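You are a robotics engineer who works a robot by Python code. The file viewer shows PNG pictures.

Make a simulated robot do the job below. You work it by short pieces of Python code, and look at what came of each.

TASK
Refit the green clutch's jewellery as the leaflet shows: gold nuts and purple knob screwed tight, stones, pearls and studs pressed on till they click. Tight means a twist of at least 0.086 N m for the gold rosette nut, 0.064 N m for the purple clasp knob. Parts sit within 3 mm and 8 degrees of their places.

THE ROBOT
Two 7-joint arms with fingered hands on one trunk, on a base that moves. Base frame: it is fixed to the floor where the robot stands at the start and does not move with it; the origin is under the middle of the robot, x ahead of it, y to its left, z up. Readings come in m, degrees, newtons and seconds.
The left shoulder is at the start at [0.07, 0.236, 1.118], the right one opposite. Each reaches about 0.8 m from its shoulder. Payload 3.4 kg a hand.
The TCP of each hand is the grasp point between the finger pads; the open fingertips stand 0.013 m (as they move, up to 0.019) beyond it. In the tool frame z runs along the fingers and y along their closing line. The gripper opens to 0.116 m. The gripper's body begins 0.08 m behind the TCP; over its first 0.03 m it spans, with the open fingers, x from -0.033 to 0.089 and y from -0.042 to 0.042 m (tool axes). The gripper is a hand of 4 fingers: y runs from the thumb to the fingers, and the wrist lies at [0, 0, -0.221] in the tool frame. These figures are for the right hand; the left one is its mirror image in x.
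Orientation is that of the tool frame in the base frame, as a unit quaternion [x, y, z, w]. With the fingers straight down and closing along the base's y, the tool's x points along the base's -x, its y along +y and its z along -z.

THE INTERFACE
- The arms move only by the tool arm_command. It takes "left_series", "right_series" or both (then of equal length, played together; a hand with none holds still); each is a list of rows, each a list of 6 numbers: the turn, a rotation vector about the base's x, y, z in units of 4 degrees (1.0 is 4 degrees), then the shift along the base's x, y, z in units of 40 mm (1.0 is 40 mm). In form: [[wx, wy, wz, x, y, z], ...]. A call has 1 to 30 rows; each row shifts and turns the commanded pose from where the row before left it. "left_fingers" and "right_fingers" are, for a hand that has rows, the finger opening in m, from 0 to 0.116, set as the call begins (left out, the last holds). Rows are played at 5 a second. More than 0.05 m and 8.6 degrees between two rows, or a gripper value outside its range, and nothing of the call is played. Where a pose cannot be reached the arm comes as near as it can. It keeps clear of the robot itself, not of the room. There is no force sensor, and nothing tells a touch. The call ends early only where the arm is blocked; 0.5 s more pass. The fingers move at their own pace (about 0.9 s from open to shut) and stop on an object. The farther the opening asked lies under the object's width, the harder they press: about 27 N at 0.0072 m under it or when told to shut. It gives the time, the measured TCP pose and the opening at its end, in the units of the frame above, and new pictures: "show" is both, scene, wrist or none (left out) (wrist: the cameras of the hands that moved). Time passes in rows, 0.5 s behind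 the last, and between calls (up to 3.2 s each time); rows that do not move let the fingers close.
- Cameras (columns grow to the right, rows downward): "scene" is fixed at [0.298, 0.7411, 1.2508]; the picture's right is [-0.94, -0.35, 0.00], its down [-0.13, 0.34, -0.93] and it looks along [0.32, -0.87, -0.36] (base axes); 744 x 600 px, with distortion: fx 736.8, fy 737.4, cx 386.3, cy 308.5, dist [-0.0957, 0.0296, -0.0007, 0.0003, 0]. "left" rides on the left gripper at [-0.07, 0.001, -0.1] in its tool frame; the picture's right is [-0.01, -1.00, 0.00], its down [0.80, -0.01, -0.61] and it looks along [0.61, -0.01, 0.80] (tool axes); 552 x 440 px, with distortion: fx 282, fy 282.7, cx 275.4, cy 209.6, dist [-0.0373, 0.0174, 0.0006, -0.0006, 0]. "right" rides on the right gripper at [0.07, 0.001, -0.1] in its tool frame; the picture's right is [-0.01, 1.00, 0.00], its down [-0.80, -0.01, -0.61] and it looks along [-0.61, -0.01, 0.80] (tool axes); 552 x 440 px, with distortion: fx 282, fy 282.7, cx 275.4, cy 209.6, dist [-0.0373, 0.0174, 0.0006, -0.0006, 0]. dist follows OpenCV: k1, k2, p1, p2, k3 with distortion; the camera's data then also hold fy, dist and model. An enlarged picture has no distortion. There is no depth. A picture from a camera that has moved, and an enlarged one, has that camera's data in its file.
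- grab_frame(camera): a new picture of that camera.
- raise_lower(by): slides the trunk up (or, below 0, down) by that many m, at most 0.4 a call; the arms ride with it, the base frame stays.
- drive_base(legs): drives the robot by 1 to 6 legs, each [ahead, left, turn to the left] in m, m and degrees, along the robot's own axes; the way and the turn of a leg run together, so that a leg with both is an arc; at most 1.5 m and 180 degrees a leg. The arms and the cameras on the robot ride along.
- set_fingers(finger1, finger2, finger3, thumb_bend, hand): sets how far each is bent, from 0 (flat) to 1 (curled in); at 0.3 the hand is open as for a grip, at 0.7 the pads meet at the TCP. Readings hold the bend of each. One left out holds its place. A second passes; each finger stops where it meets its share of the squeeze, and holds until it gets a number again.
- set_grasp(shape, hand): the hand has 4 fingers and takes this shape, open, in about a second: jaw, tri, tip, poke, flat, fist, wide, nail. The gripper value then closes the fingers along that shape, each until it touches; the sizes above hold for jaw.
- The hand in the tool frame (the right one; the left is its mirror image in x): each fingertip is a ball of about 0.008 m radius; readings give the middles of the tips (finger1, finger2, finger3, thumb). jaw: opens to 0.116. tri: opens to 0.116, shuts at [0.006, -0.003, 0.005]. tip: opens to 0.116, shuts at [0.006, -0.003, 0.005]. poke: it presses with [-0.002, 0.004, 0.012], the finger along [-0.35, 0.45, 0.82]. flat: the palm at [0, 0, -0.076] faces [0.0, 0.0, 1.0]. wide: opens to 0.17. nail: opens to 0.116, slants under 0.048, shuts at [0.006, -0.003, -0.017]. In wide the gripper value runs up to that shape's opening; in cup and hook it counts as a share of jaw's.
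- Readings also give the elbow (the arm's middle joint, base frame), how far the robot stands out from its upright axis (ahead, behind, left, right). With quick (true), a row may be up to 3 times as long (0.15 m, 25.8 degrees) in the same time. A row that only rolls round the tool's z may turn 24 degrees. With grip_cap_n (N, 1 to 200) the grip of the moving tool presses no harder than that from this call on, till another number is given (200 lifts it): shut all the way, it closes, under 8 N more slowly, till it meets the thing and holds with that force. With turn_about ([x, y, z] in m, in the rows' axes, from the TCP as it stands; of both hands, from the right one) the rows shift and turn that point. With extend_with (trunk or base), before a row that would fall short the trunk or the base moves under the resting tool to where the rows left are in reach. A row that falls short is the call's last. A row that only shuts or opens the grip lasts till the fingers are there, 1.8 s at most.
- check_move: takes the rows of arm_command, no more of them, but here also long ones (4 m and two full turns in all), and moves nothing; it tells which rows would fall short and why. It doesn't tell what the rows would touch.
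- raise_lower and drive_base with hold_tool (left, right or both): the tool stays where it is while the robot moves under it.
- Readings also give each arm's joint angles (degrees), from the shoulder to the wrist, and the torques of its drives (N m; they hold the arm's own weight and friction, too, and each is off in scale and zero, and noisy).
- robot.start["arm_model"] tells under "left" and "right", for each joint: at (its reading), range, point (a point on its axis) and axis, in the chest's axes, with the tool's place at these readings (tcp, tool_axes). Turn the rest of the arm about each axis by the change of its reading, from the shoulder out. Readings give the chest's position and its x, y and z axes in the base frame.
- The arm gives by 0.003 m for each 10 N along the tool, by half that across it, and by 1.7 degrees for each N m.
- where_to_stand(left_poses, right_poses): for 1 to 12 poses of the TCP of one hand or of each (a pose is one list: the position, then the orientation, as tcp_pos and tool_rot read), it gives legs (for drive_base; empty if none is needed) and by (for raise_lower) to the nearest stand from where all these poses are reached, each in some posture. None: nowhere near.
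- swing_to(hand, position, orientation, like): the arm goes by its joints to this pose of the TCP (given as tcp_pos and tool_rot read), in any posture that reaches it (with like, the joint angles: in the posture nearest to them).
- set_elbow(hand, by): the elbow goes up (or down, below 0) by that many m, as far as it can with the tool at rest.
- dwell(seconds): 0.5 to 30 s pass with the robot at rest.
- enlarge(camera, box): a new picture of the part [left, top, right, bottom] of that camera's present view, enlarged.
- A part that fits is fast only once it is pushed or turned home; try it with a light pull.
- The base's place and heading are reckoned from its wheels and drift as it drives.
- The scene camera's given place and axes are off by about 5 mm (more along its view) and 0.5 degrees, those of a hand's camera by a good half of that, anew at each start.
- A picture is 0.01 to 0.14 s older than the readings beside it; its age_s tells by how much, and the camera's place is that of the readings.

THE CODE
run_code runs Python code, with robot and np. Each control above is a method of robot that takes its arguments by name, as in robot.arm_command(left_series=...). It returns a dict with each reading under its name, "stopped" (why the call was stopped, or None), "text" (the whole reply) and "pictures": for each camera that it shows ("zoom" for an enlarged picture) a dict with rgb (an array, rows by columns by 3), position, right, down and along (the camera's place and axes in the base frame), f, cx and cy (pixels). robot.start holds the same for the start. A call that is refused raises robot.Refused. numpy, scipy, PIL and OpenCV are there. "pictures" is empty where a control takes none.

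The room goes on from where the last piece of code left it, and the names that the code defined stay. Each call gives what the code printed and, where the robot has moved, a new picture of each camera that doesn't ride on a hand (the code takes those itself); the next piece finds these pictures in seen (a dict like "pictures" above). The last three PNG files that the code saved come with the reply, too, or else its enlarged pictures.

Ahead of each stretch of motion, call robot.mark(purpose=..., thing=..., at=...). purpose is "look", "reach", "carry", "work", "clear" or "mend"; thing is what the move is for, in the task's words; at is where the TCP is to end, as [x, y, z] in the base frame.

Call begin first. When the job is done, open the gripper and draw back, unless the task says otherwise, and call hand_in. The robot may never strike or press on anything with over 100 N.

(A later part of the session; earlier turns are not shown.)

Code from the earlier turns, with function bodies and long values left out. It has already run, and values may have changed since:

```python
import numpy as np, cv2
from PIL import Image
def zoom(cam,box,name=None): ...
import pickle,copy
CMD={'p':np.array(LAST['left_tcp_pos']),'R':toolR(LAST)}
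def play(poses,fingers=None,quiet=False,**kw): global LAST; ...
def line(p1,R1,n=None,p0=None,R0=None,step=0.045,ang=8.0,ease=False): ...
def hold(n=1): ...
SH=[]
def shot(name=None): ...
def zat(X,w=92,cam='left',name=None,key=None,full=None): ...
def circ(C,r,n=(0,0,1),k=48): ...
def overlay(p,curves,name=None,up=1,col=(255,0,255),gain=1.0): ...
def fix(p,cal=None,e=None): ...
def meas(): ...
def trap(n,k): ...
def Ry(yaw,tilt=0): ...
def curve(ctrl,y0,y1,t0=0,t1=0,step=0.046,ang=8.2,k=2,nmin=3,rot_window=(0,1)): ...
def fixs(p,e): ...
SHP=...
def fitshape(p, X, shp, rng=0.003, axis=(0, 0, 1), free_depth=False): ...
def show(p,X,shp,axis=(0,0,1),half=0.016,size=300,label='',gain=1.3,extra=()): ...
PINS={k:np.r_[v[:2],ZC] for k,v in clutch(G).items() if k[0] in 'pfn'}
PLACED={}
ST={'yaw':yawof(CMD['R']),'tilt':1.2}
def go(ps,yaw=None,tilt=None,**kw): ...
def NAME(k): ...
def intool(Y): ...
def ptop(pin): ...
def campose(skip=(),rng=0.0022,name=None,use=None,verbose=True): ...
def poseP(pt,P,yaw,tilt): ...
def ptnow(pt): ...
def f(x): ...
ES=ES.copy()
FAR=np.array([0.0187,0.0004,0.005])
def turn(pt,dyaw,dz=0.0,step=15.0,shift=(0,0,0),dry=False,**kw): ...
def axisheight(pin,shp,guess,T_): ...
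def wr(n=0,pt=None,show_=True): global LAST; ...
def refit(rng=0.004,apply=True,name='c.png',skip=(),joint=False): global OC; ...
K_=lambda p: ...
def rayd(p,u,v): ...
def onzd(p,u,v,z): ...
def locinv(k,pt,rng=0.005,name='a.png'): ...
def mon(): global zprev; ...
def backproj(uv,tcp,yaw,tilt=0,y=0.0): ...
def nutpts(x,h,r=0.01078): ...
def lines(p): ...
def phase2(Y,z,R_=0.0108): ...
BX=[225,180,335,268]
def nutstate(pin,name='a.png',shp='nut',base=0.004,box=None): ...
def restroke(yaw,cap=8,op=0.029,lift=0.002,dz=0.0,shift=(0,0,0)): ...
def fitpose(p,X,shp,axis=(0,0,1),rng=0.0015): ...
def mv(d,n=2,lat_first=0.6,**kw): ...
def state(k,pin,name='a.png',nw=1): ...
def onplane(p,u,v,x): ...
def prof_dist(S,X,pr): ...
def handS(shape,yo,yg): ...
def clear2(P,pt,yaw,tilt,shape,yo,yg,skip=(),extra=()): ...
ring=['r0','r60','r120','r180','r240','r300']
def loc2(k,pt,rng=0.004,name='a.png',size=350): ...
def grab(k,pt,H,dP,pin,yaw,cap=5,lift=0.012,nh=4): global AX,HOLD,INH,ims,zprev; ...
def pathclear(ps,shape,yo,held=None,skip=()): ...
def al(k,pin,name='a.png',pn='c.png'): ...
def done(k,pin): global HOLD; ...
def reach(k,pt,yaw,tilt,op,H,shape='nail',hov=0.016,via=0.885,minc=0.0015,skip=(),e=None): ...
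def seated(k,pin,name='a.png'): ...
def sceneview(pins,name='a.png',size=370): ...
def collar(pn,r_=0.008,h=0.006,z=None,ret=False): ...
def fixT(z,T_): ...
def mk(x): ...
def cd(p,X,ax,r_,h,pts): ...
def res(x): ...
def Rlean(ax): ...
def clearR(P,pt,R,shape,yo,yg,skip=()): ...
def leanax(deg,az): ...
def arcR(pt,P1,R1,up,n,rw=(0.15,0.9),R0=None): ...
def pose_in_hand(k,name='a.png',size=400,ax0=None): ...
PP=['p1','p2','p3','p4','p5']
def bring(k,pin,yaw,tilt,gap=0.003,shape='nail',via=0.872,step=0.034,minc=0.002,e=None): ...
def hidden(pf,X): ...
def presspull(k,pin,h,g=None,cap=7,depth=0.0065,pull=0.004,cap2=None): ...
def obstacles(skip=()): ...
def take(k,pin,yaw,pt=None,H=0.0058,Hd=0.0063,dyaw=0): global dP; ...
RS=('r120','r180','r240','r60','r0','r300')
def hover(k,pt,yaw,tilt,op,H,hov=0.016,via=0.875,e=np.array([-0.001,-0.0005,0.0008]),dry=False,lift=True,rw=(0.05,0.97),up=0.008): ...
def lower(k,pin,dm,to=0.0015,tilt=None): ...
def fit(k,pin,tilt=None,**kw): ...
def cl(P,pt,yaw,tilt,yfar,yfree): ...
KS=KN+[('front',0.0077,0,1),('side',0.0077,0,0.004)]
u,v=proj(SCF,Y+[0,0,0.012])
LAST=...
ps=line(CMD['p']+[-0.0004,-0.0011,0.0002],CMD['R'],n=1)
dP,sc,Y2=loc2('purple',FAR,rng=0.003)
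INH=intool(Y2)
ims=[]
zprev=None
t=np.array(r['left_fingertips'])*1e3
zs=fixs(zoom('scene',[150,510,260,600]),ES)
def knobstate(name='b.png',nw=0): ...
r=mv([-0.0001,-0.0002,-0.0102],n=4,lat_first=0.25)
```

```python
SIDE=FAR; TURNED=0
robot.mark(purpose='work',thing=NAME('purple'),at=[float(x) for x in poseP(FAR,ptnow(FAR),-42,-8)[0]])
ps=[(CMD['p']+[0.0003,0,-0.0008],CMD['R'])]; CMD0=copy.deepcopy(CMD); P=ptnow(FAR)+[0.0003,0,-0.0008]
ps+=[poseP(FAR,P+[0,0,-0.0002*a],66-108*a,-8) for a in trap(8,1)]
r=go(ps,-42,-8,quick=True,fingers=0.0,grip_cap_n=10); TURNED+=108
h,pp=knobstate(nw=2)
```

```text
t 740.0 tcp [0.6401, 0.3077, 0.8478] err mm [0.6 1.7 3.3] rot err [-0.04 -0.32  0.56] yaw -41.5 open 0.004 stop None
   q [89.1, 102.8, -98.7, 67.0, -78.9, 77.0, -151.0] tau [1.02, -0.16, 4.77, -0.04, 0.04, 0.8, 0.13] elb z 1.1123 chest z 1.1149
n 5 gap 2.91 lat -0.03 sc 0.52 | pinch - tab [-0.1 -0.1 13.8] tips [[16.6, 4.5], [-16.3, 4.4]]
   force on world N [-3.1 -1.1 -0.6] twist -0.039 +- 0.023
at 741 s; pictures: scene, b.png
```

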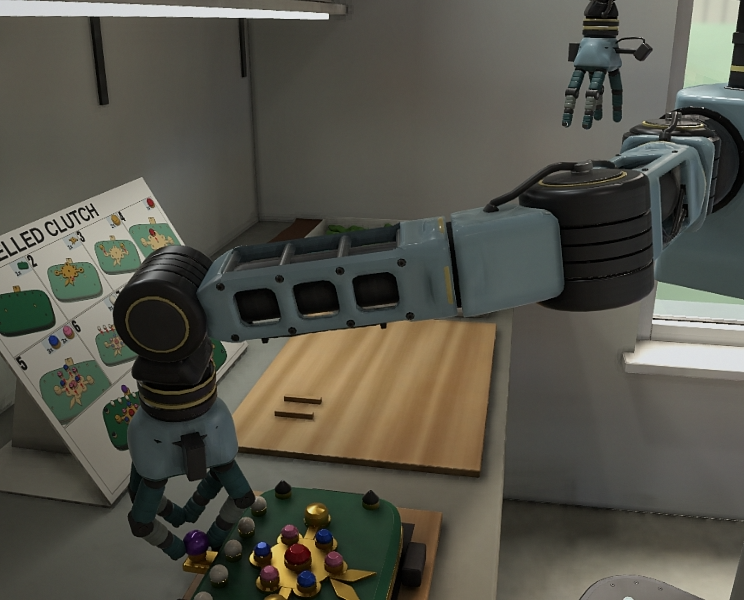

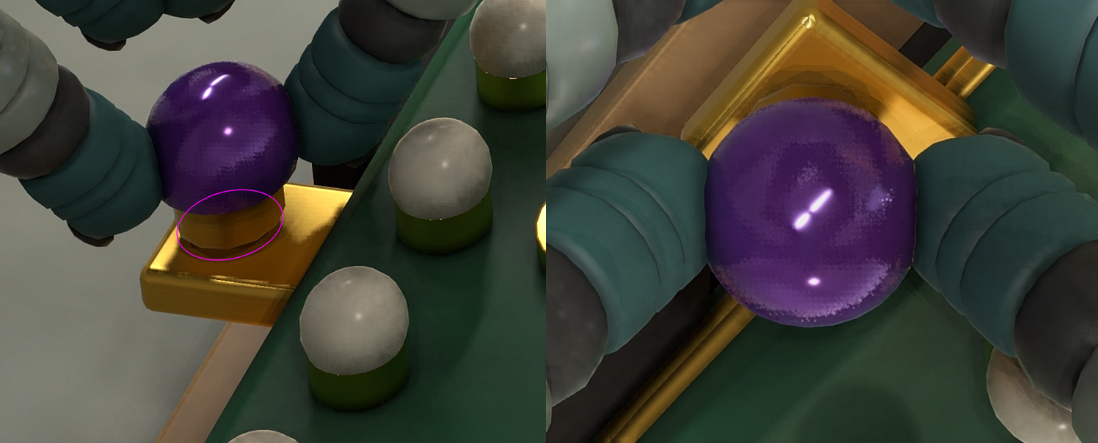

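```python
def knobgap(name=None):
    refit(joint=True,skip=RS+('p1','p2','p3','p4','fR','nR') if False else RS,name=None,apply=True)
    z=fixs(zoom('scene',[150,510,274,600]),ES); z['_c']={}; A=PINS['clasp']; Y,sc=fitshape(z,A+[0,0,0.0012],KS,0.0025)
    o=z['position']; d=Y-o; t=((A-o)[:2]@d[:2])/(d[:2]@d[:2]); X=o+d*t; lat=np.cross(np.r_[d[:2],0]/np.linalg.norm(d[:2]),X-A)[2]
    print('scene gap',round((X[2]-A[2])*1e3,2),'lat',round(lat*1e3,2),'sc',round(sc,2))
    if name: Image.fromarray(show(z,Y,KS,size=400,half=0.02,gain=1.4)).save(name)
    return X[2]-A[2]
g0=knobgap('a.png')
def back(yaw,dz=0.0,shift=(0,0),op=0.028):
    P0=ptnow(FAR); y0=ST['yaw']; n=int(np.ceil(abs(yaw-y0)/24))+1
    ps=hold(1)+[poseP(FAR,P0+np.r_[np.array(shift)*a,dz*min(1,a*3)],y0+(yaw-y0)*a,ST['tilt']) for a in trap(n,1)]
    robot.mark(purpose='work',thing=NAME('purple'),at=[float(x) for x in ps[-1][0]])
    return go(ps,yaw,ST['tilt'],quick=True,fingers=op,quiet=True)
r=back(70,dz=0.003); h,pp=knobstate()
```

```text
all shift mm [-0.1  -0.14] turn -0.09 {'p1': 0.31, 'p2': 0.22, 'p3': 0.16, 'p4': 0.03, 'p5': 0.11, 'fR': 0.32, 'nR': 0.2, 'rc': 0.06}
scene gap 2.33 lat -0.14 sc 0.52
n 4 gap 2.54 lat -0.15 sc 0.69 | pinch - tab [-0.4  0.7 15.7] tips [[23.0, 5.4], [-20.8, 4.7]]
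   force on world N [-0.5 -0.4  0.9] twist 0.028 +- 0.04
at 744 s; pictures: scene, a.png, b.png
```

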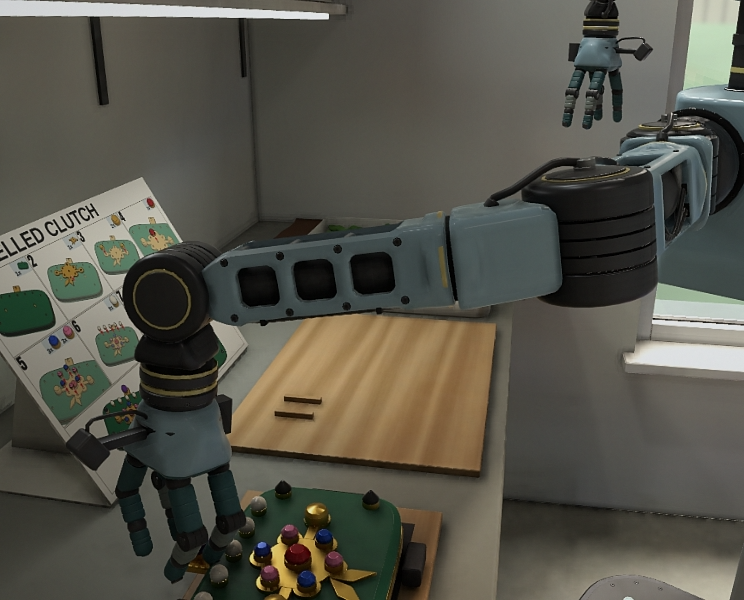

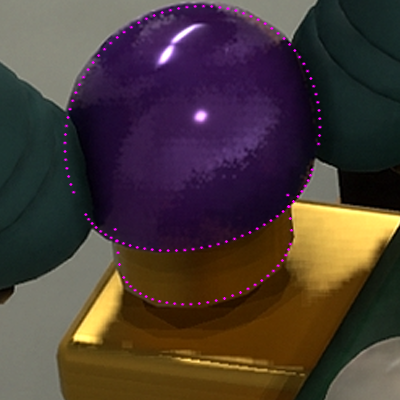

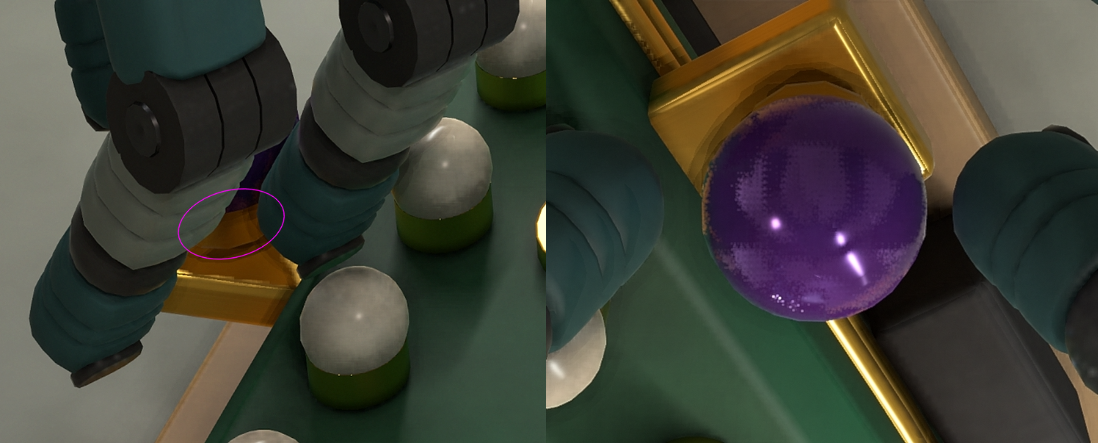

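```python
def stroke(yaw,trim=(0,0,0),cap=10,nh=3,step=16):
    global TURNED
    y0=ST['yaw']; P=ptnow(FAR)+np.array(trim); n=int(np.ceil(abs(yaw-y0)/step))+1
    ps=[poseP(FAR,P,y0,-8)]*nh+[poseP(FAR,P+[0,0,0.0008*(yaw-y0)/360*a],y0+(yaw-y0)*a,-8) for a in trap(n,1)]
    robot.mark(purpose='work',thing=NAME('purple'),at=[float(x) for x in ps[-1][0]])
    r=go(ps,yaw,-8,quick=True,fingers=0.0,grip_cap_n=cap,quiet=True); TURNED+=y0-yaw; print('turned',TURNED); return r
r=stroke(-46,trim=(0.0004,-0.0005,0.0008),nh=4); h,pp=knobstate(nw=1); g=knobgap('a.png')
```

```text
turned 224
n 4 gap 2.27 lat 0.18 sc 0.63 | pinch - tab [-0.6 -0.1 15.6] tips [[17.4, 4.4], [-15.8, 3.8]]
   force on world N [ 0.2 -0.3  0.3] twist -0.046 +- 0.028
all shift mm [ 0.01 -0.07] turn 0.03 {'p1': 0.32, 'p2': 0.25, 'p3': 0.12, 'p4': 0.06, 'p5': 0.19, 'fR': 0.42, 'nR': 0.16, 'rc': 0.11}
scene gap 1.82 lat -0.01 sc 0.54
at 749 s; pictures: scene, b.png, a.png
```

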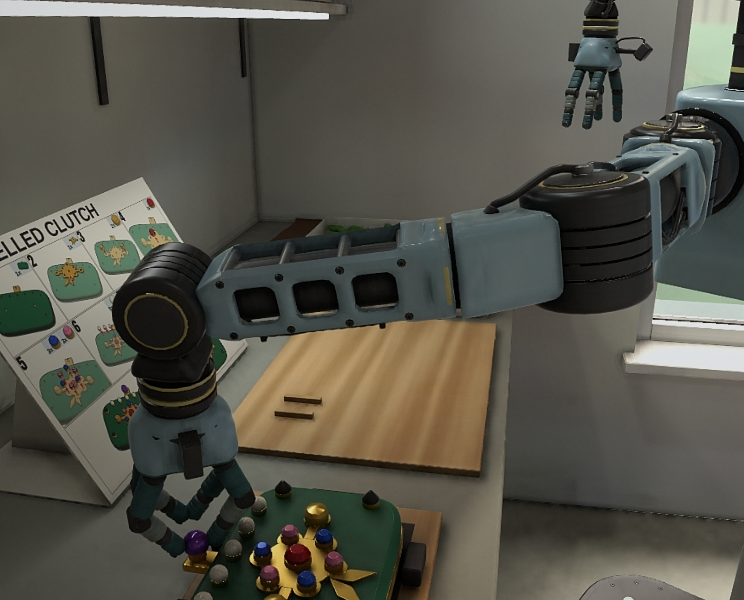

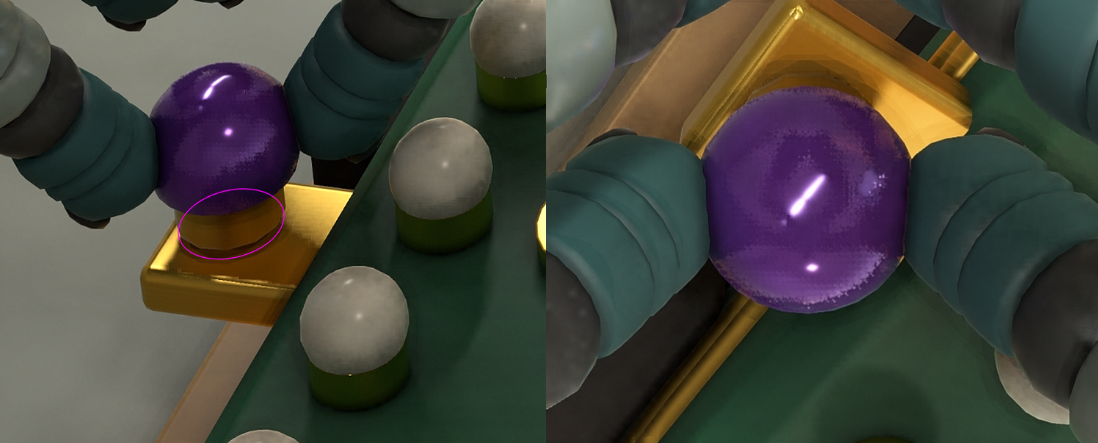

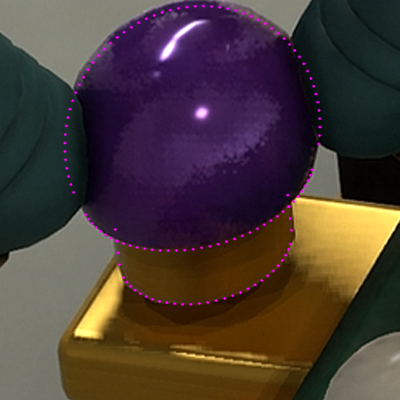

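```python
import io,contextlib
def cycle(y0=70,y1=-46,cap=10,zt=0.0156,nw=1):
    r=back(y0,dz=0.0008)
    if r is None: return None
    with contextlib.redirect_stdout(io.StringIO()): h,pp=knobstate(nw=None)
    if np.linalg.norm(pp[:2])>0.003 or abs(pp[2]-zt)>0.004: print('off',pp); return None
    tr=np.r_[-0.7*pp[:2],0.8*(zt-pp[2])]; print('open at',np.round(pp*1e3,1))
    r=stroke(y1,trim=tr,cap=cap,nh=4)
    if r is None: return None
    h,pp=knobstate(nw=None); w=wr(nw,FAR)
    with contextlib.redirect_stdout(io.StringIO()): g=knobgap('a.png')
    t=np.array(LAST['left_fingertips'])*1e3; print('   scene gap',round(g*1e3,2)); return g,w[3],t[1,1]-t[2,1],pp
for i in range(3):
    o=cycle()
    if o is None or o[2]<31 or np.linalg.norm(o[3][:2])>0.002: break
```

```text
open at [-0.6 -0.1 17. ]
turned 340
n 4 gap 2.07 lat 0.16 sc 0.63 | pinch - tab [-0.3 -0.4 15.9] tips [[17.2, 3.5], [-16.4, 3.9]]
   force on world N [-1.6 -0.6 -1.1] twist -0.061 +- 0.028
   scene gap 1.56
open at [ 0.4 -0.1 17. ]
turned 456
n 4 gap 1.72 lat 0.2 sc 0.63 | pinch - tab [-1.  -0.2 15.1] tips [[17.2, 4.7], [-16.0, 2.9]]
   force on world N [ 0.7 -0.9 -0.7] twist -0.056 +- 0.028
   scene gap 1.43
open at [-0.3  0.7 16.1]
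turned 572
n 4 gap 1.53 lat 0.11 sc 0.61 | pinch - tab [-0.4 -0.3 15.8] tips [[16.7, 3.8], [-15.7, 4.9]]
   force on world N [-1.8  0.   3.1] twist 0.017 +- 0.028
   scene gap 1.2
at 775 s; pictures: scene, b.png, a.png
```

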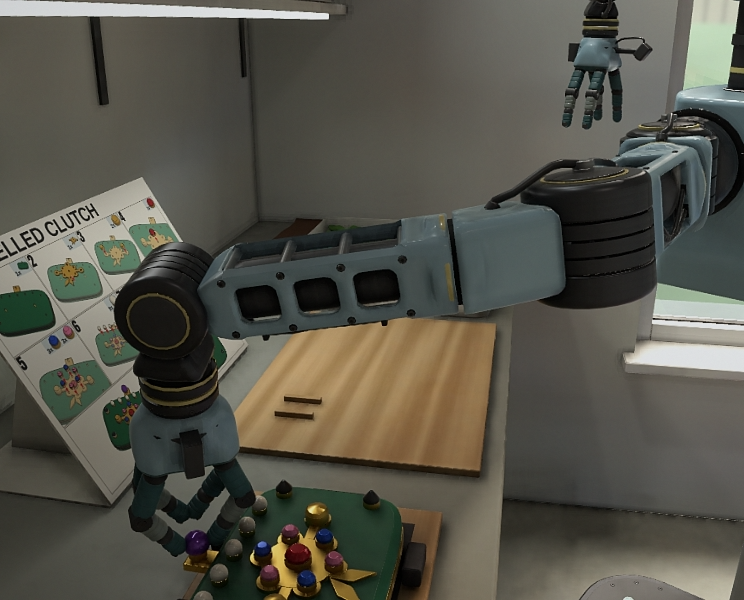

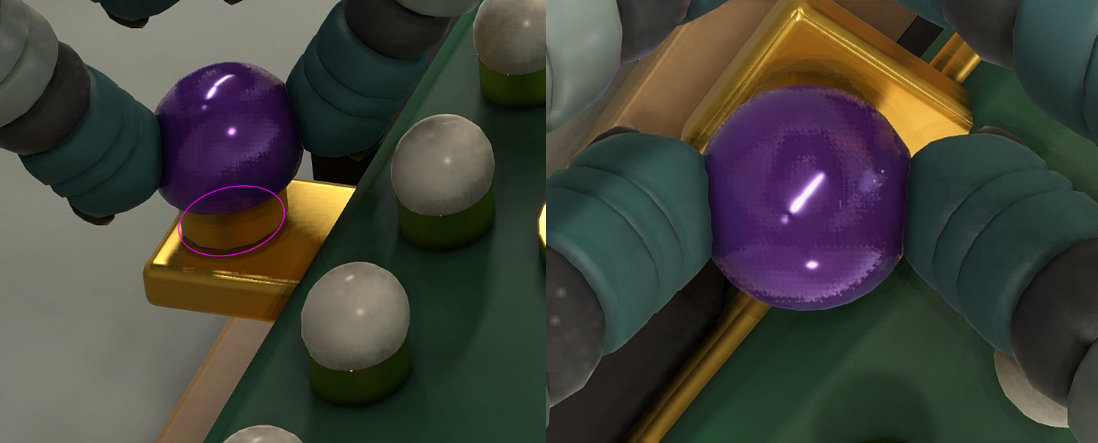

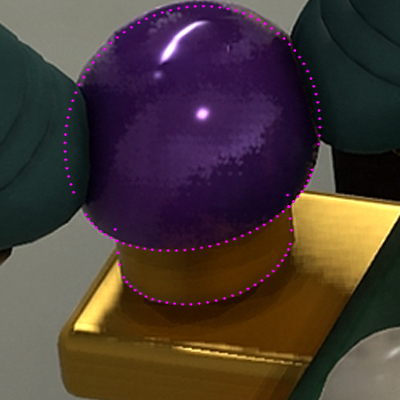

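```python
for i in range(3):
    r=back(68,dz=0.0003)
    if r is None: break
    r=stroke(-46,trim=(0.0001,0,-0.0003),cap=10,nh=4)
    if r is None: break
    t=np.array(LAST['left_fingertips'])*1e3; w=wr(0,FAR); print(np.round(t[1:3,1:],1).tolist())
    if t[1,1]-t[2,1]<31: break
h,pp=knobstate(nw=2); g=knobgap('a.png')
```

```text
turned 686
   force on world N [-3.  -1.2  0.2] twist -0.103 +- 0.04
[[15.3, 5.4], [-15.3, 3.6]]
n 4 gap 1.13 lat 0.13 sc 0.52 | pinch - tab [-0.3  0.  16.6] tips [[15.3, 5.4], [-15.3, 3.6]]
   force on world N [-2.9 -0.9  0.3] twist -0.027 +- 0.023
all shift mm [-0.09 -0.04] turn 0.02 {'p1': 0.31, 'p2': 0.21, 'p3': 0.15, 'p4': 0.06, 'p5': 0.17, 'fR': 0.45, 'nR': 0.12, 'rc': 0.06}
scene gap 0.94 lat -0.08 sc 0.53
at 784 s; pictures: scene, b.png, a.png
```

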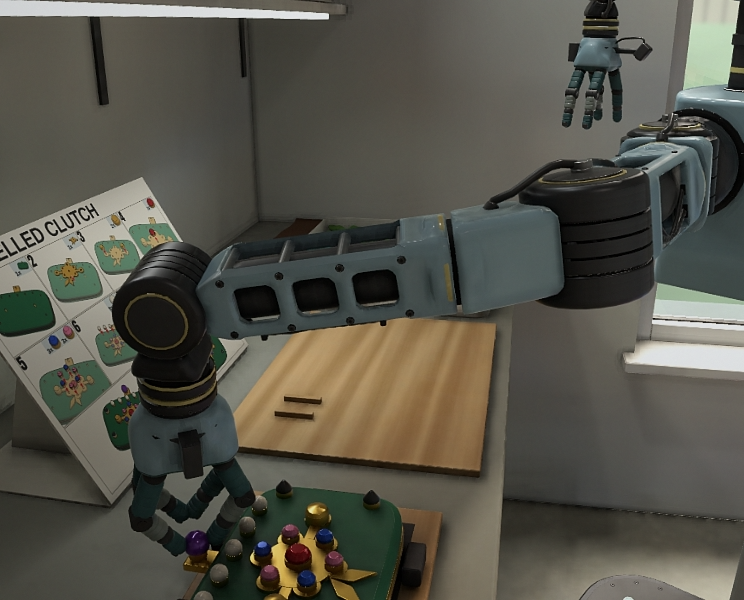

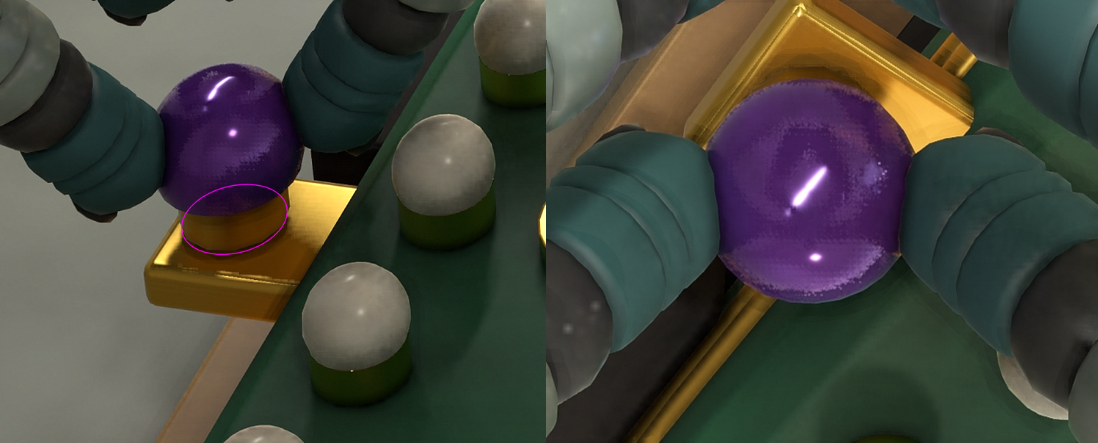

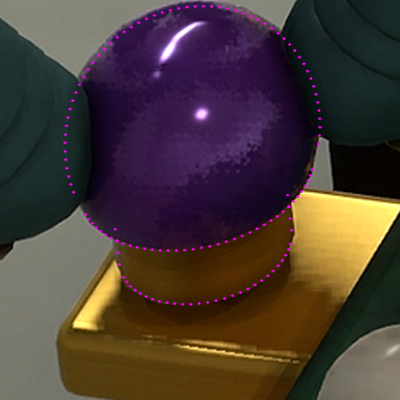

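```python
for i in range(2):
    r=back(66,dz=0.0)
    if r is None: break
    r=stroke(-44,trim=(0.0002,0,-0.0013 if i==0 else -0.0002),cap=10,nh=4)
    if r is None: break
    t=np.array(LAST['left_fingertips'])*1e3; w=wr(0,FAR); print(np.round(t[1:3,1:],1).tolist())
    if t[1,1]-t[2,1]<29.5: break
h,pp=knobstate(nw=2); g=knobgap('a.png')
```

```text
turned 796
   force on world N [-3.  -1.7  1.1] twist -0.123 +- 0.04
[[17.0, 4.0], [-16.2, 3.0]]
turned 906
   force on world N [-0.8  0.   2.6] twist 0.051 +- 0.04
[[17.6, 4.2], [-16.6, 3.6]]
n 5 gap 1.46 lat 0.1 sc 0.65 | pinch - tab [ 0.1 -0.6 14.1] tips [[17.6, 4.2], [-16.6, 3.6]]
   force on world N [-0.9 -0.1  2.2] twist 0.003 +- 0.023
all shift mm [-0.28  0.37] turn 0.25 {'p1': 0.3, 'p2': 0.21, 'p3': 0.13, 'p4': 0.04, 'p5': 0.16, 'fR': 0.44, 'nR': 0.17, 'rc': 0.11}
scene gap 0.73 lat -0.13 sc 0.55
at 799 s; pictures: scene, b.png, a.png
```

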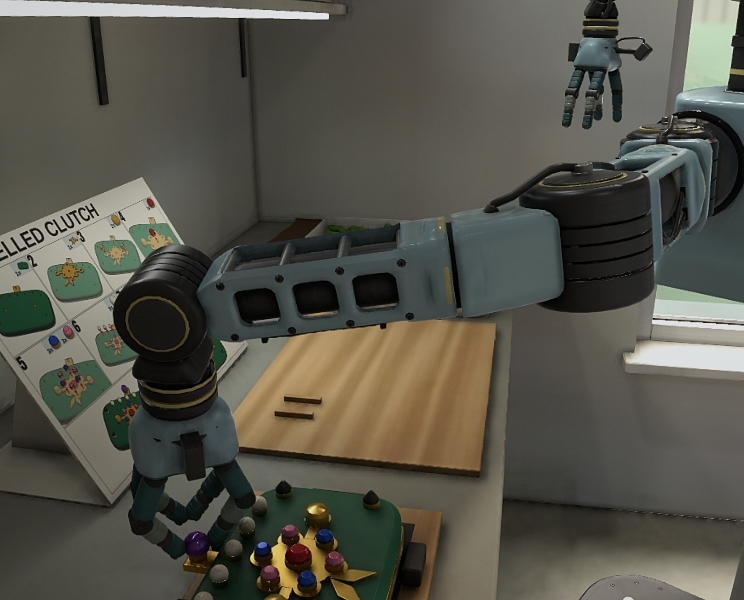

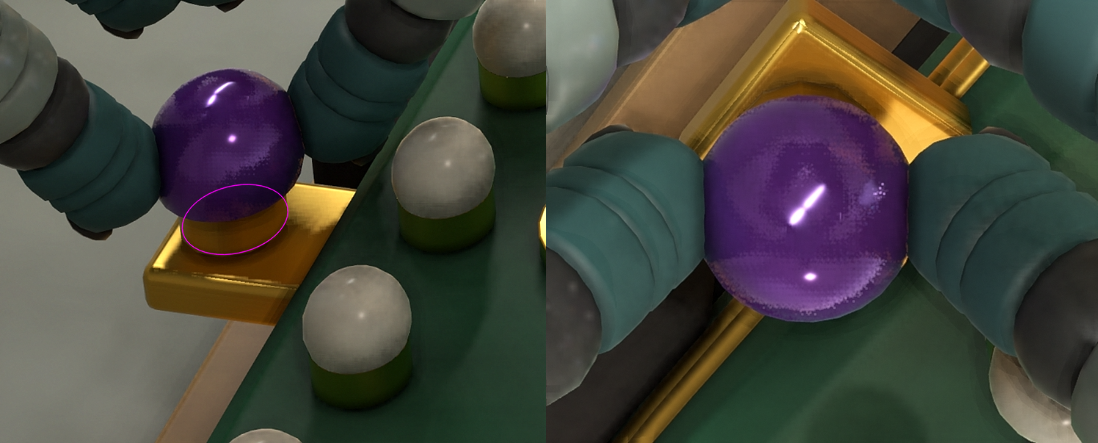

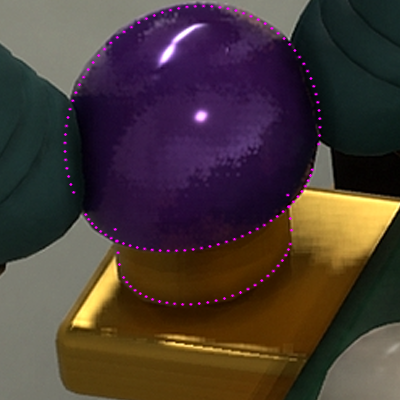

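```python
r=back(62,dz=0.0)
r=stroke(-40,trim=(0,0.0004,-0.0002),cap=14,nh=4)
h,pp=knobstate(nw=5); g=knobgap('a.png')
def unwrapk():
    z=fixs(zoom('scene',[150,510,274,600]),ES); im=collar('clasp',0.0077,0.008,z=z); return im
Image.fromarray(unwrapk()).resize((562,650)).save('c.png')
```

```text
turned 1008
n 5 gap 0.73 lat 0.2 sc 0.63 | pinch - tab [ 0.3 -0.5 13.9] tips [[15.9, 3.7], [-16.1, 3.9]]
   force on world N [0.7 0.5 1.7] twist -0.022 +- 0.016
all shift mm [0.3  0.13] turn 0.04 {'p1': 0.3, 'p2': 0.2, 'p3': 0.11, 'p4': 0.02, 'p5': 0.15, 'fR': 0.44, 'nR': 0.19, 'rc': 0.09}
scene gap 0.5 lat -0.16 sc 0.52
at 812 s; pictures: scene, b.png, a.png, c.png
```

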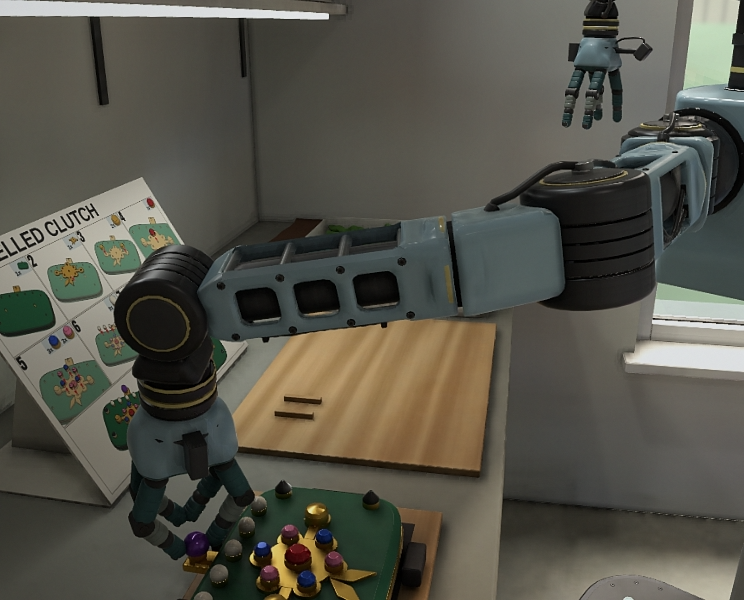

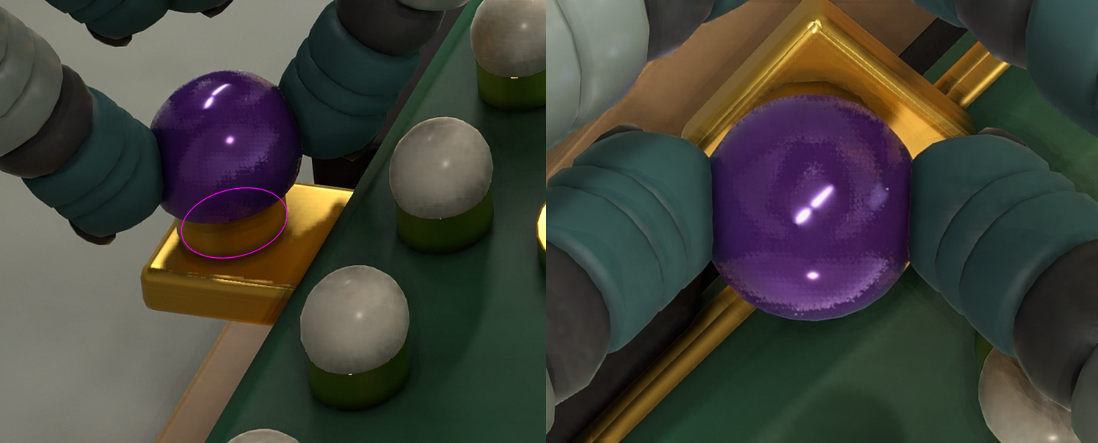

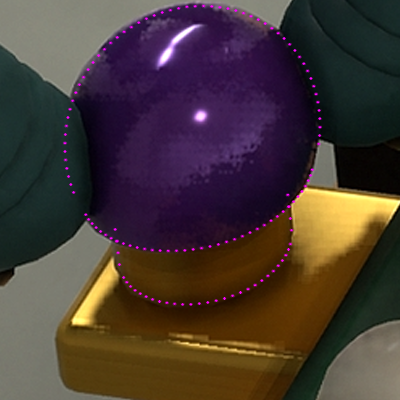

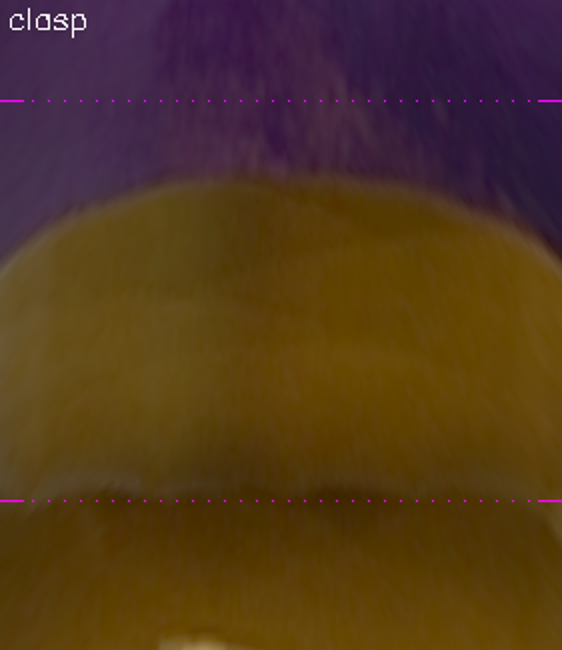

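```python
r=back(54,dz=0.0,op=0.027)
with contextlib.redirect_stdout(io.StringIO()): h,pp=knobstate(nw=None)
print(np.round(pp*1e3,1))
r=stroke(-16,trim=np.r_[-0.7*pp[:2],0.8*(0.0135-pp[2])],cap=20,nh=4,step=14)
h,pp=knobstate(nw=5)
```

```text
[ 0.2 -0.2 14.4]
turned 1078
n 6 gap 0.78 lat 0.04 sc 0.62 | pinch - tab [ 0.3 -0.8 13.7] tips [[16.9, 4.2], [-15.1, 4.0]]
   force on world N [-1.2 -0.2  0.4] twist -0.051 +- 0.016
at 825 s; pictures: scene, b.png
```

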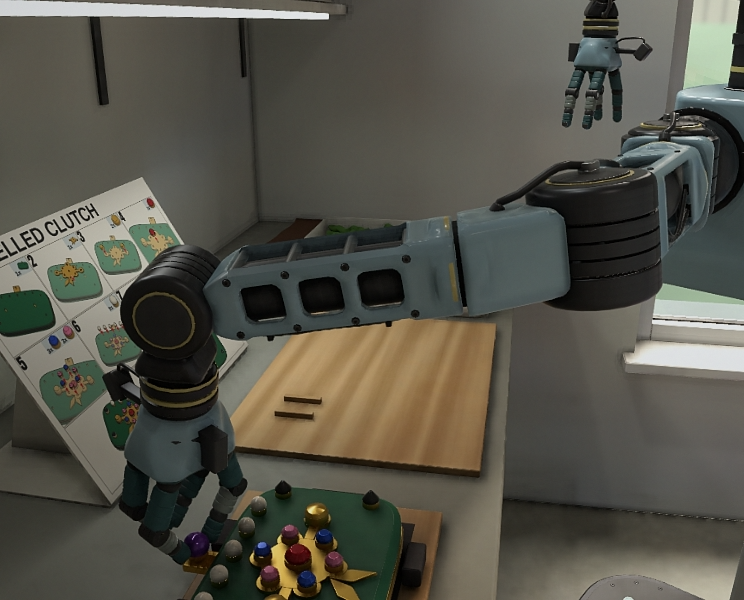

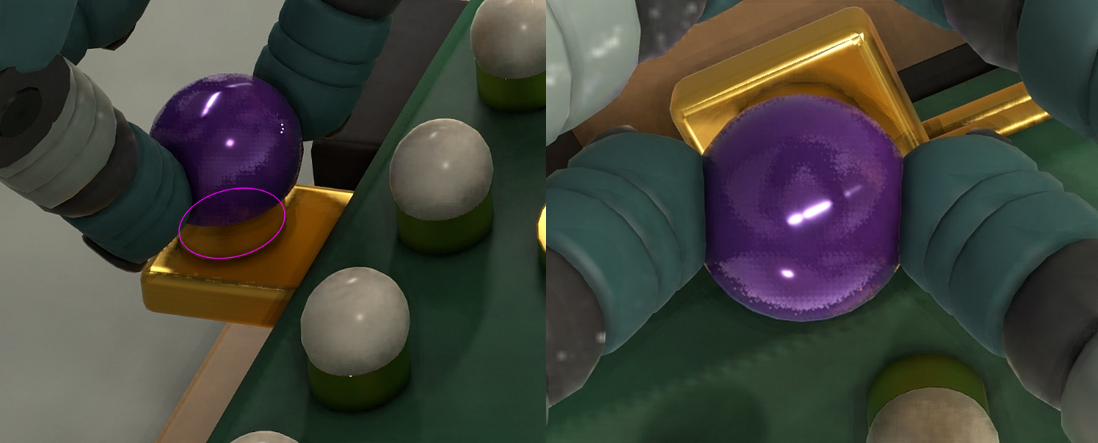

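```python
r=turn(FAR,-18,step=12,quiet=True); TURNED+=18
h,pp=knobstate(nw=6)
```

```text
n 4 gap 0.82 lat 0.05 sc 0.62 | pinch - tab [-0.1 -0.8 13.7] tips [[16.9, 4.2], [-15.1, 4.0]]
   force on world N [-1.9 -0.2  1.2] twist -0.025 +- 0.015
at 829 s; pictures: scene, b.png
```

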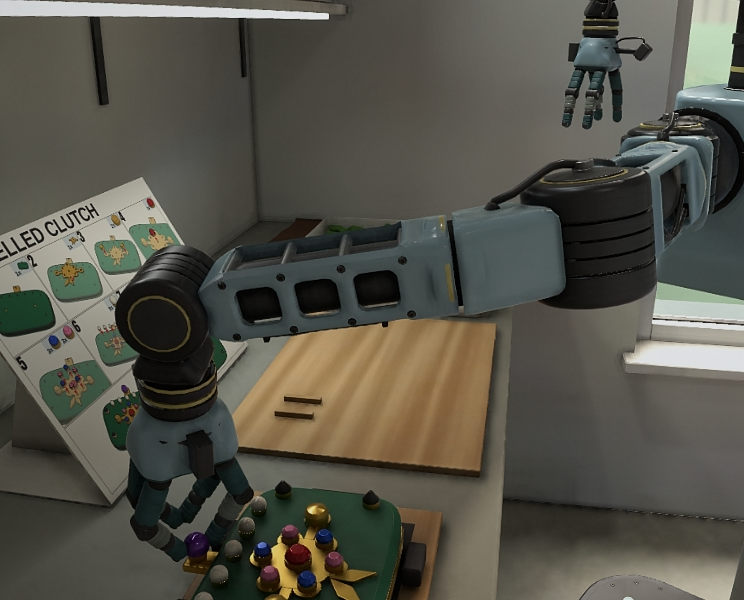

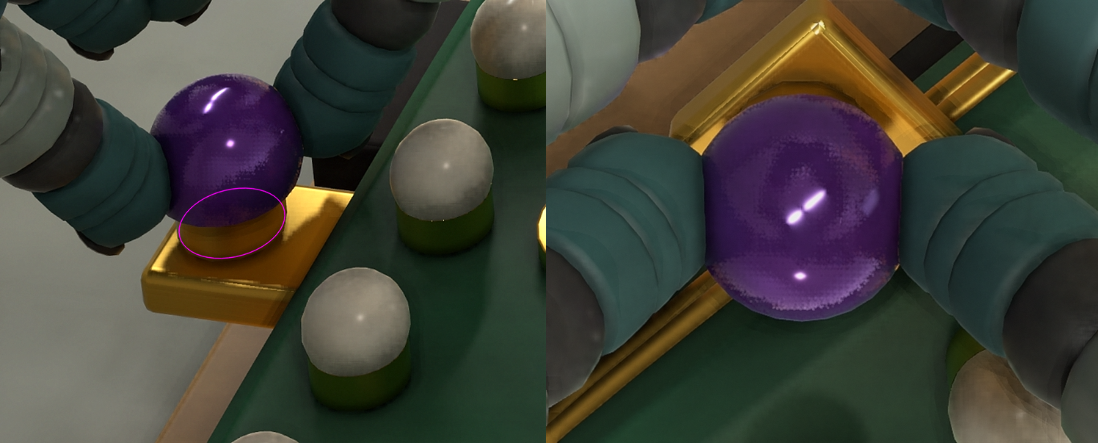

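```python
r=back(52,dz=0.0,op=0.027)
with contextlib.redirect_stdout(io.StringIO()): h,pp=knobstate(nw=None)
print(np.round(pp*1e3,1))
r=stroke(17,trim=np.r_[-0.7*pp[:2],0.8*(0.0132-pp[2])],cap=24,nh=4,step=12)
h,pp=knobstate(nw=6)
```

```text
[ 0.6 -0.8 13.7]
turned 1131
n 3 gap 0.96 lat -0.05 sc 0.56 | pinch - tab [ 0.3 -0.1 13. ] tips [[16.6, 3.9], [-14.2, 4.3]]
   force on world N [0.2 0.6 0.1] twist -0.014 +- 0.015
at 838 s; pictures: scene, b.png
```

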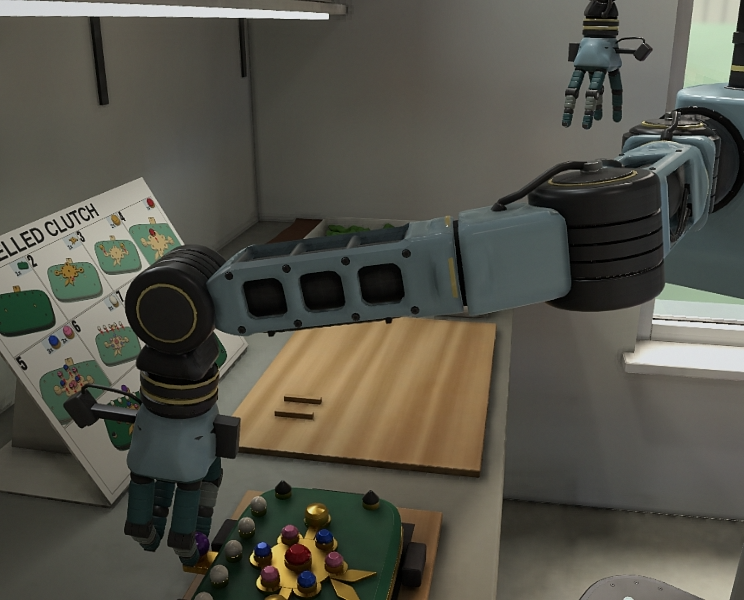

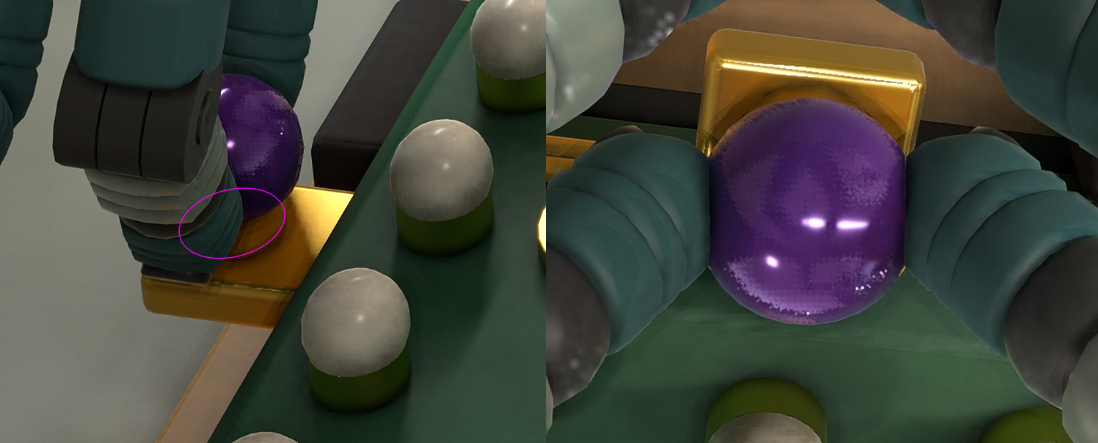

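```python
for i in range(2):
    r=turn(FAR,-24,step=12,quiet=True); TURNED+=24; w=wr(5,FAR); print(TURNED,ST['yaw'],LAST['left_fingertips'][1:3])
    if w[3]<-0.06: break
h,pp=knobstate(nw=None); g=knobgap('a.png')
```

```text
force on world N [ 0.9  0.7 -0.5] twist -0.038 +- 0.016
1155 -7 [[0.0192, 0.0166, 0.0039], [0.0184, -0.0142, 0.0043]]
   force on world N [-2.6  0.2  0.6] twist -0.193 +- 0.016
1179 -31 [[0.0192, 0.0166, 0.0039], [0.0184, -0.0142, 0.0043]]
n 4 gap 0.59 lat 0.12 sc 0.61 | pinch - tab [ 0.2 -0.6 13.3] tips [[16.6, 3.9], [-14.2, 4.3]]
all shift mm [-0.37  0.44] turn 0.19 {'p1': 0.33, 'p2': 0.2, 'p3': 0.1, 'p4': 0.06, 'p5': 0.1, 'fR': 0.46, 'nR': 0.17, 'rc': 0.1}
scene gap 0.19 lat -0.18 sc 0.5
at 845 s; pictures: scene, b.png, a.png
```

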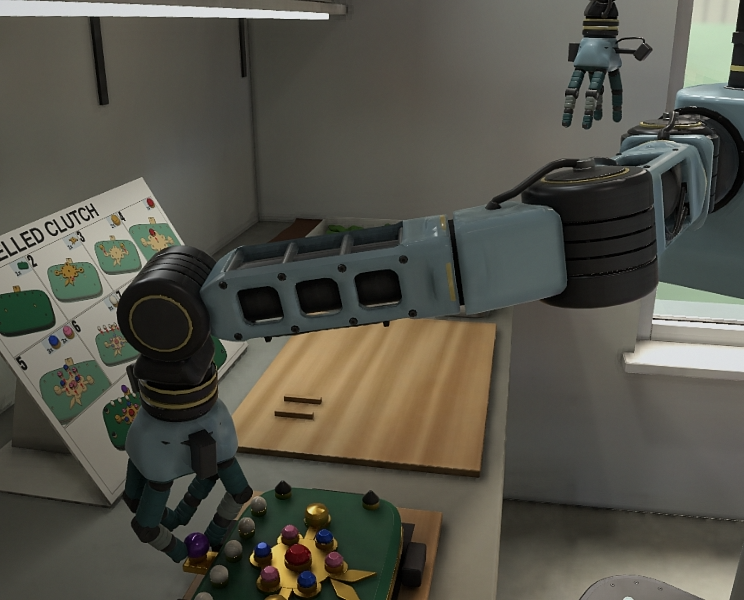

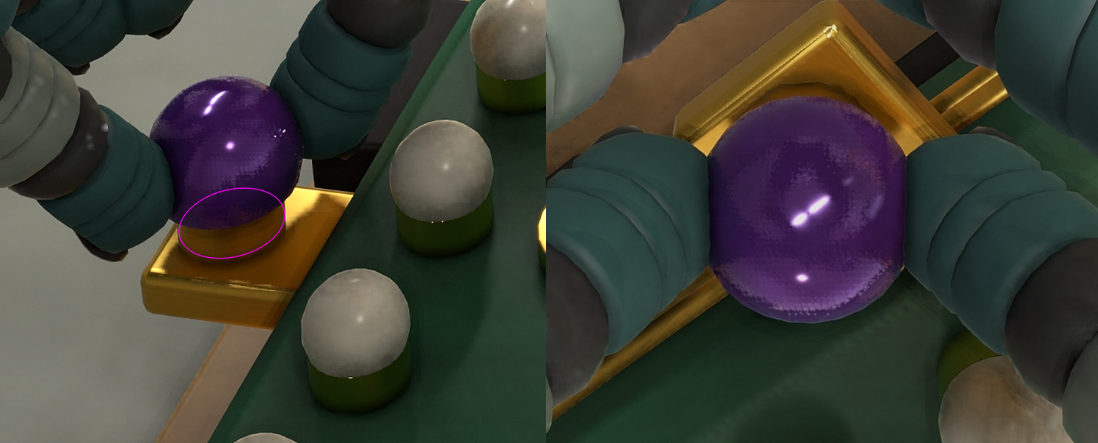

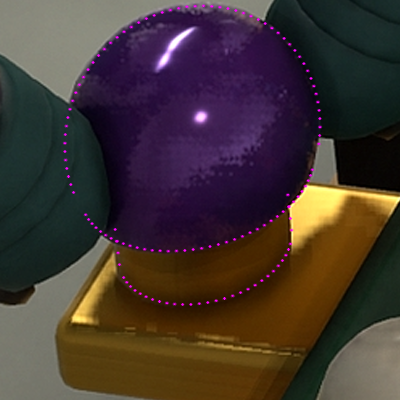

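```python
p0=CMD['p'].copy(); PEND=np.array([0.47,0.29,0.965]); robot.mark(purpose='clear',thing=NAME('purple'),at=[float(x) for x in PEND])
PLACED['purple']=(PINS['clasp'].copy(),'clasp'); HOLD=None
r=go(hold(2)+[(p0+[0,0,0.036*a],CMD['R']) for a in (0.3,0.65,1)],fingers=0.030,quiet=True)
if r is not None:
    pa=CMD['p'].copy(); ps=curve([pa,pa+[0,0,0.06],PEND],ST['yaw'],0,-8,-18,k=1)
    r=go(ps,0,-18,fingers=0.10); shot('a.png')
    M=refit(joint=True,skip=RS); print({k:np.round((M[k]-PINS[k])*1e3,2).tolist() for k in M})
    zoom('scene',[170,465,430,600],'b.png')
```

```text
t 848.8 tcp [0.4711, 0.2911, 0.9691] err mm [1.1 1.1 4.1] rot err [ 0.21 -0.17  0.15] yaw 0.1 open 0.0993 stop None
   q [100.0, 146.6, -78.5, 110.6, -86.4, 91.4, -108.1] tau [-3.54, -2.04, 5.49, -0.43, 0.15, -0.16, -0.01] elb z 1.0835 chest z 1.1147
all shift mm [-0.03  0.05] turn -0.0 {'p1': 0.27, 'p2': 0.14, 'p3': 0.1, 'p4': 0.06, 'p5': 0.13, 'fR': 0.52, 'nR': 0.06, 'rc': 0.16}
{'p1': [0.0, 0.27, -0.0], 'p2': [-0.01, 0.14, -0.0], 'p3': [-0.05, 0.09, 0.0], 'p4': [-0.05, -0.04, 0.0], 'p5': [-0.02, -0.13, 0.0], 'fR': [0.16, -0.49, 0.0], 'nR': [0.05, 0.03, 0.0], 'rc': [-0.09, 0.13, 0.0]}
at 849 s; pictures: scene, a.png, c.png, b.png
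```

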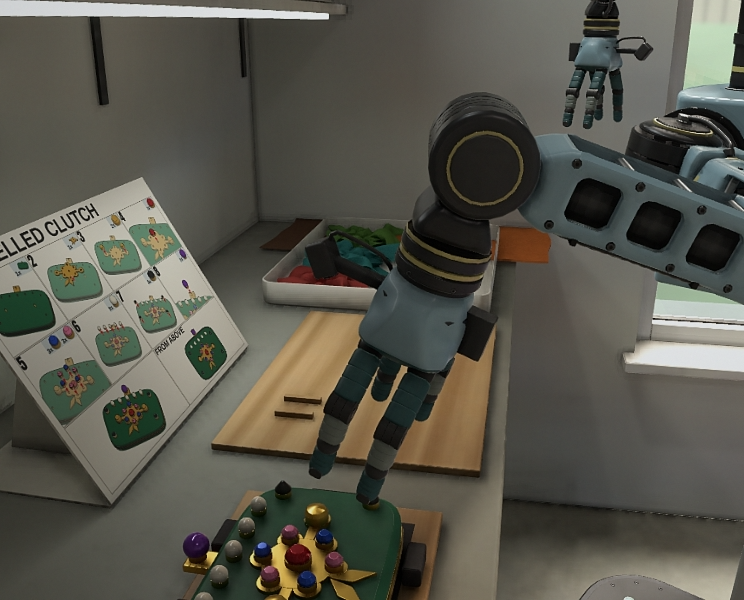

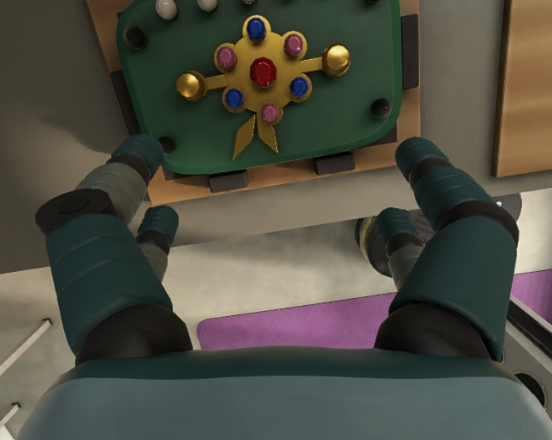

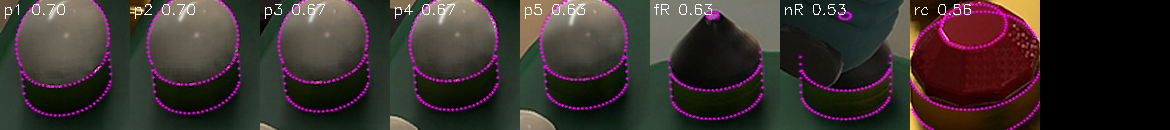

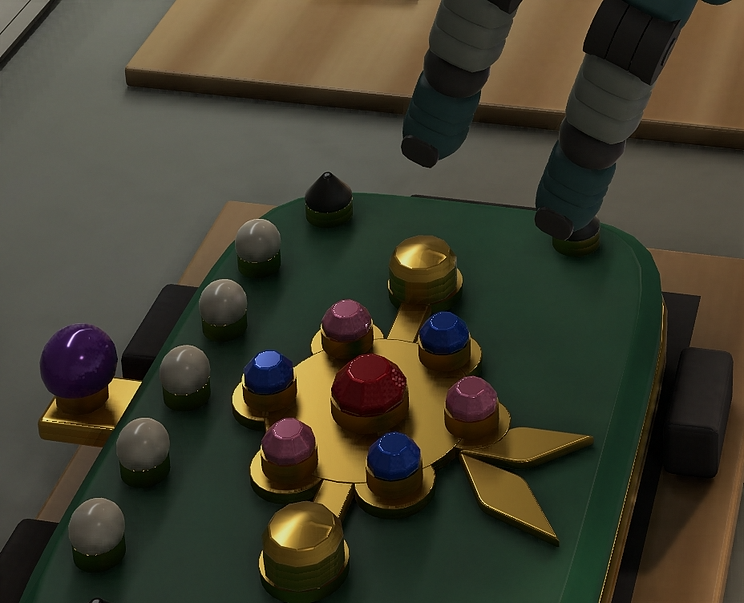

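```python
shot(); T_,n=campose(skip=['stud1','stud3','clasp']); ims=[]
for k,pn in (('stud1','fL'),('stud3','nL'),('stud2','nR')):
    z=fixT(fix(zat(PINS[pn]+[0,0,0.006],w=92,full=fix(SH[-1]['full']))),T_); Y,sc=fitshape(z,PINS[pn],SHP['spike'],0.002); print(pn,np.round((Y-PINS[pn])*1e3,2),round(sc,2)); ims.append(show(z,PINS[pn],SHP['spike'],size=300,label=pn,gain=2))
Image.fromarray(np.hstack(ims)).save('a.png'); zoom('left',[100,0,430,200],'b.png')
ims=[collar(p,0.0115 if p=='rc' else 0.007 if p[0]=='p' else 0.008)[40:290] for p in ['rc']+ring+PP]
Image.fromarray(np.vstack([np.hstack(ims[:6]),np.hstack(ims[6:])])).resize((1264,375)).save('c.png'); knobgap()
```

```text
cam corr mm [ 0.89 -0.63  0.21] mrad [-0.3 -0.4  0.1] pins {'stud2': 0.03}
fL [ 0.3 -1.1  0. ] 0.56
nL [ 0.81 -0.95  0.  ] 0.56
nR [ 0.1  -0.07  0.  ] 0.6
all shift mm [0.   0.01] turn -0.01 {'p1': 0.26, 'p2': 0.13, 'p3': 0.09, 'p4': 0.06, 'p5': 0.13, 'fR': 0.47, 'nR': 0.07, 'rc': 0.15}
scene gap 0.21 lat -0.12 sc 0.57
at 849 s; pictures: a.png, b.png, c.png
```

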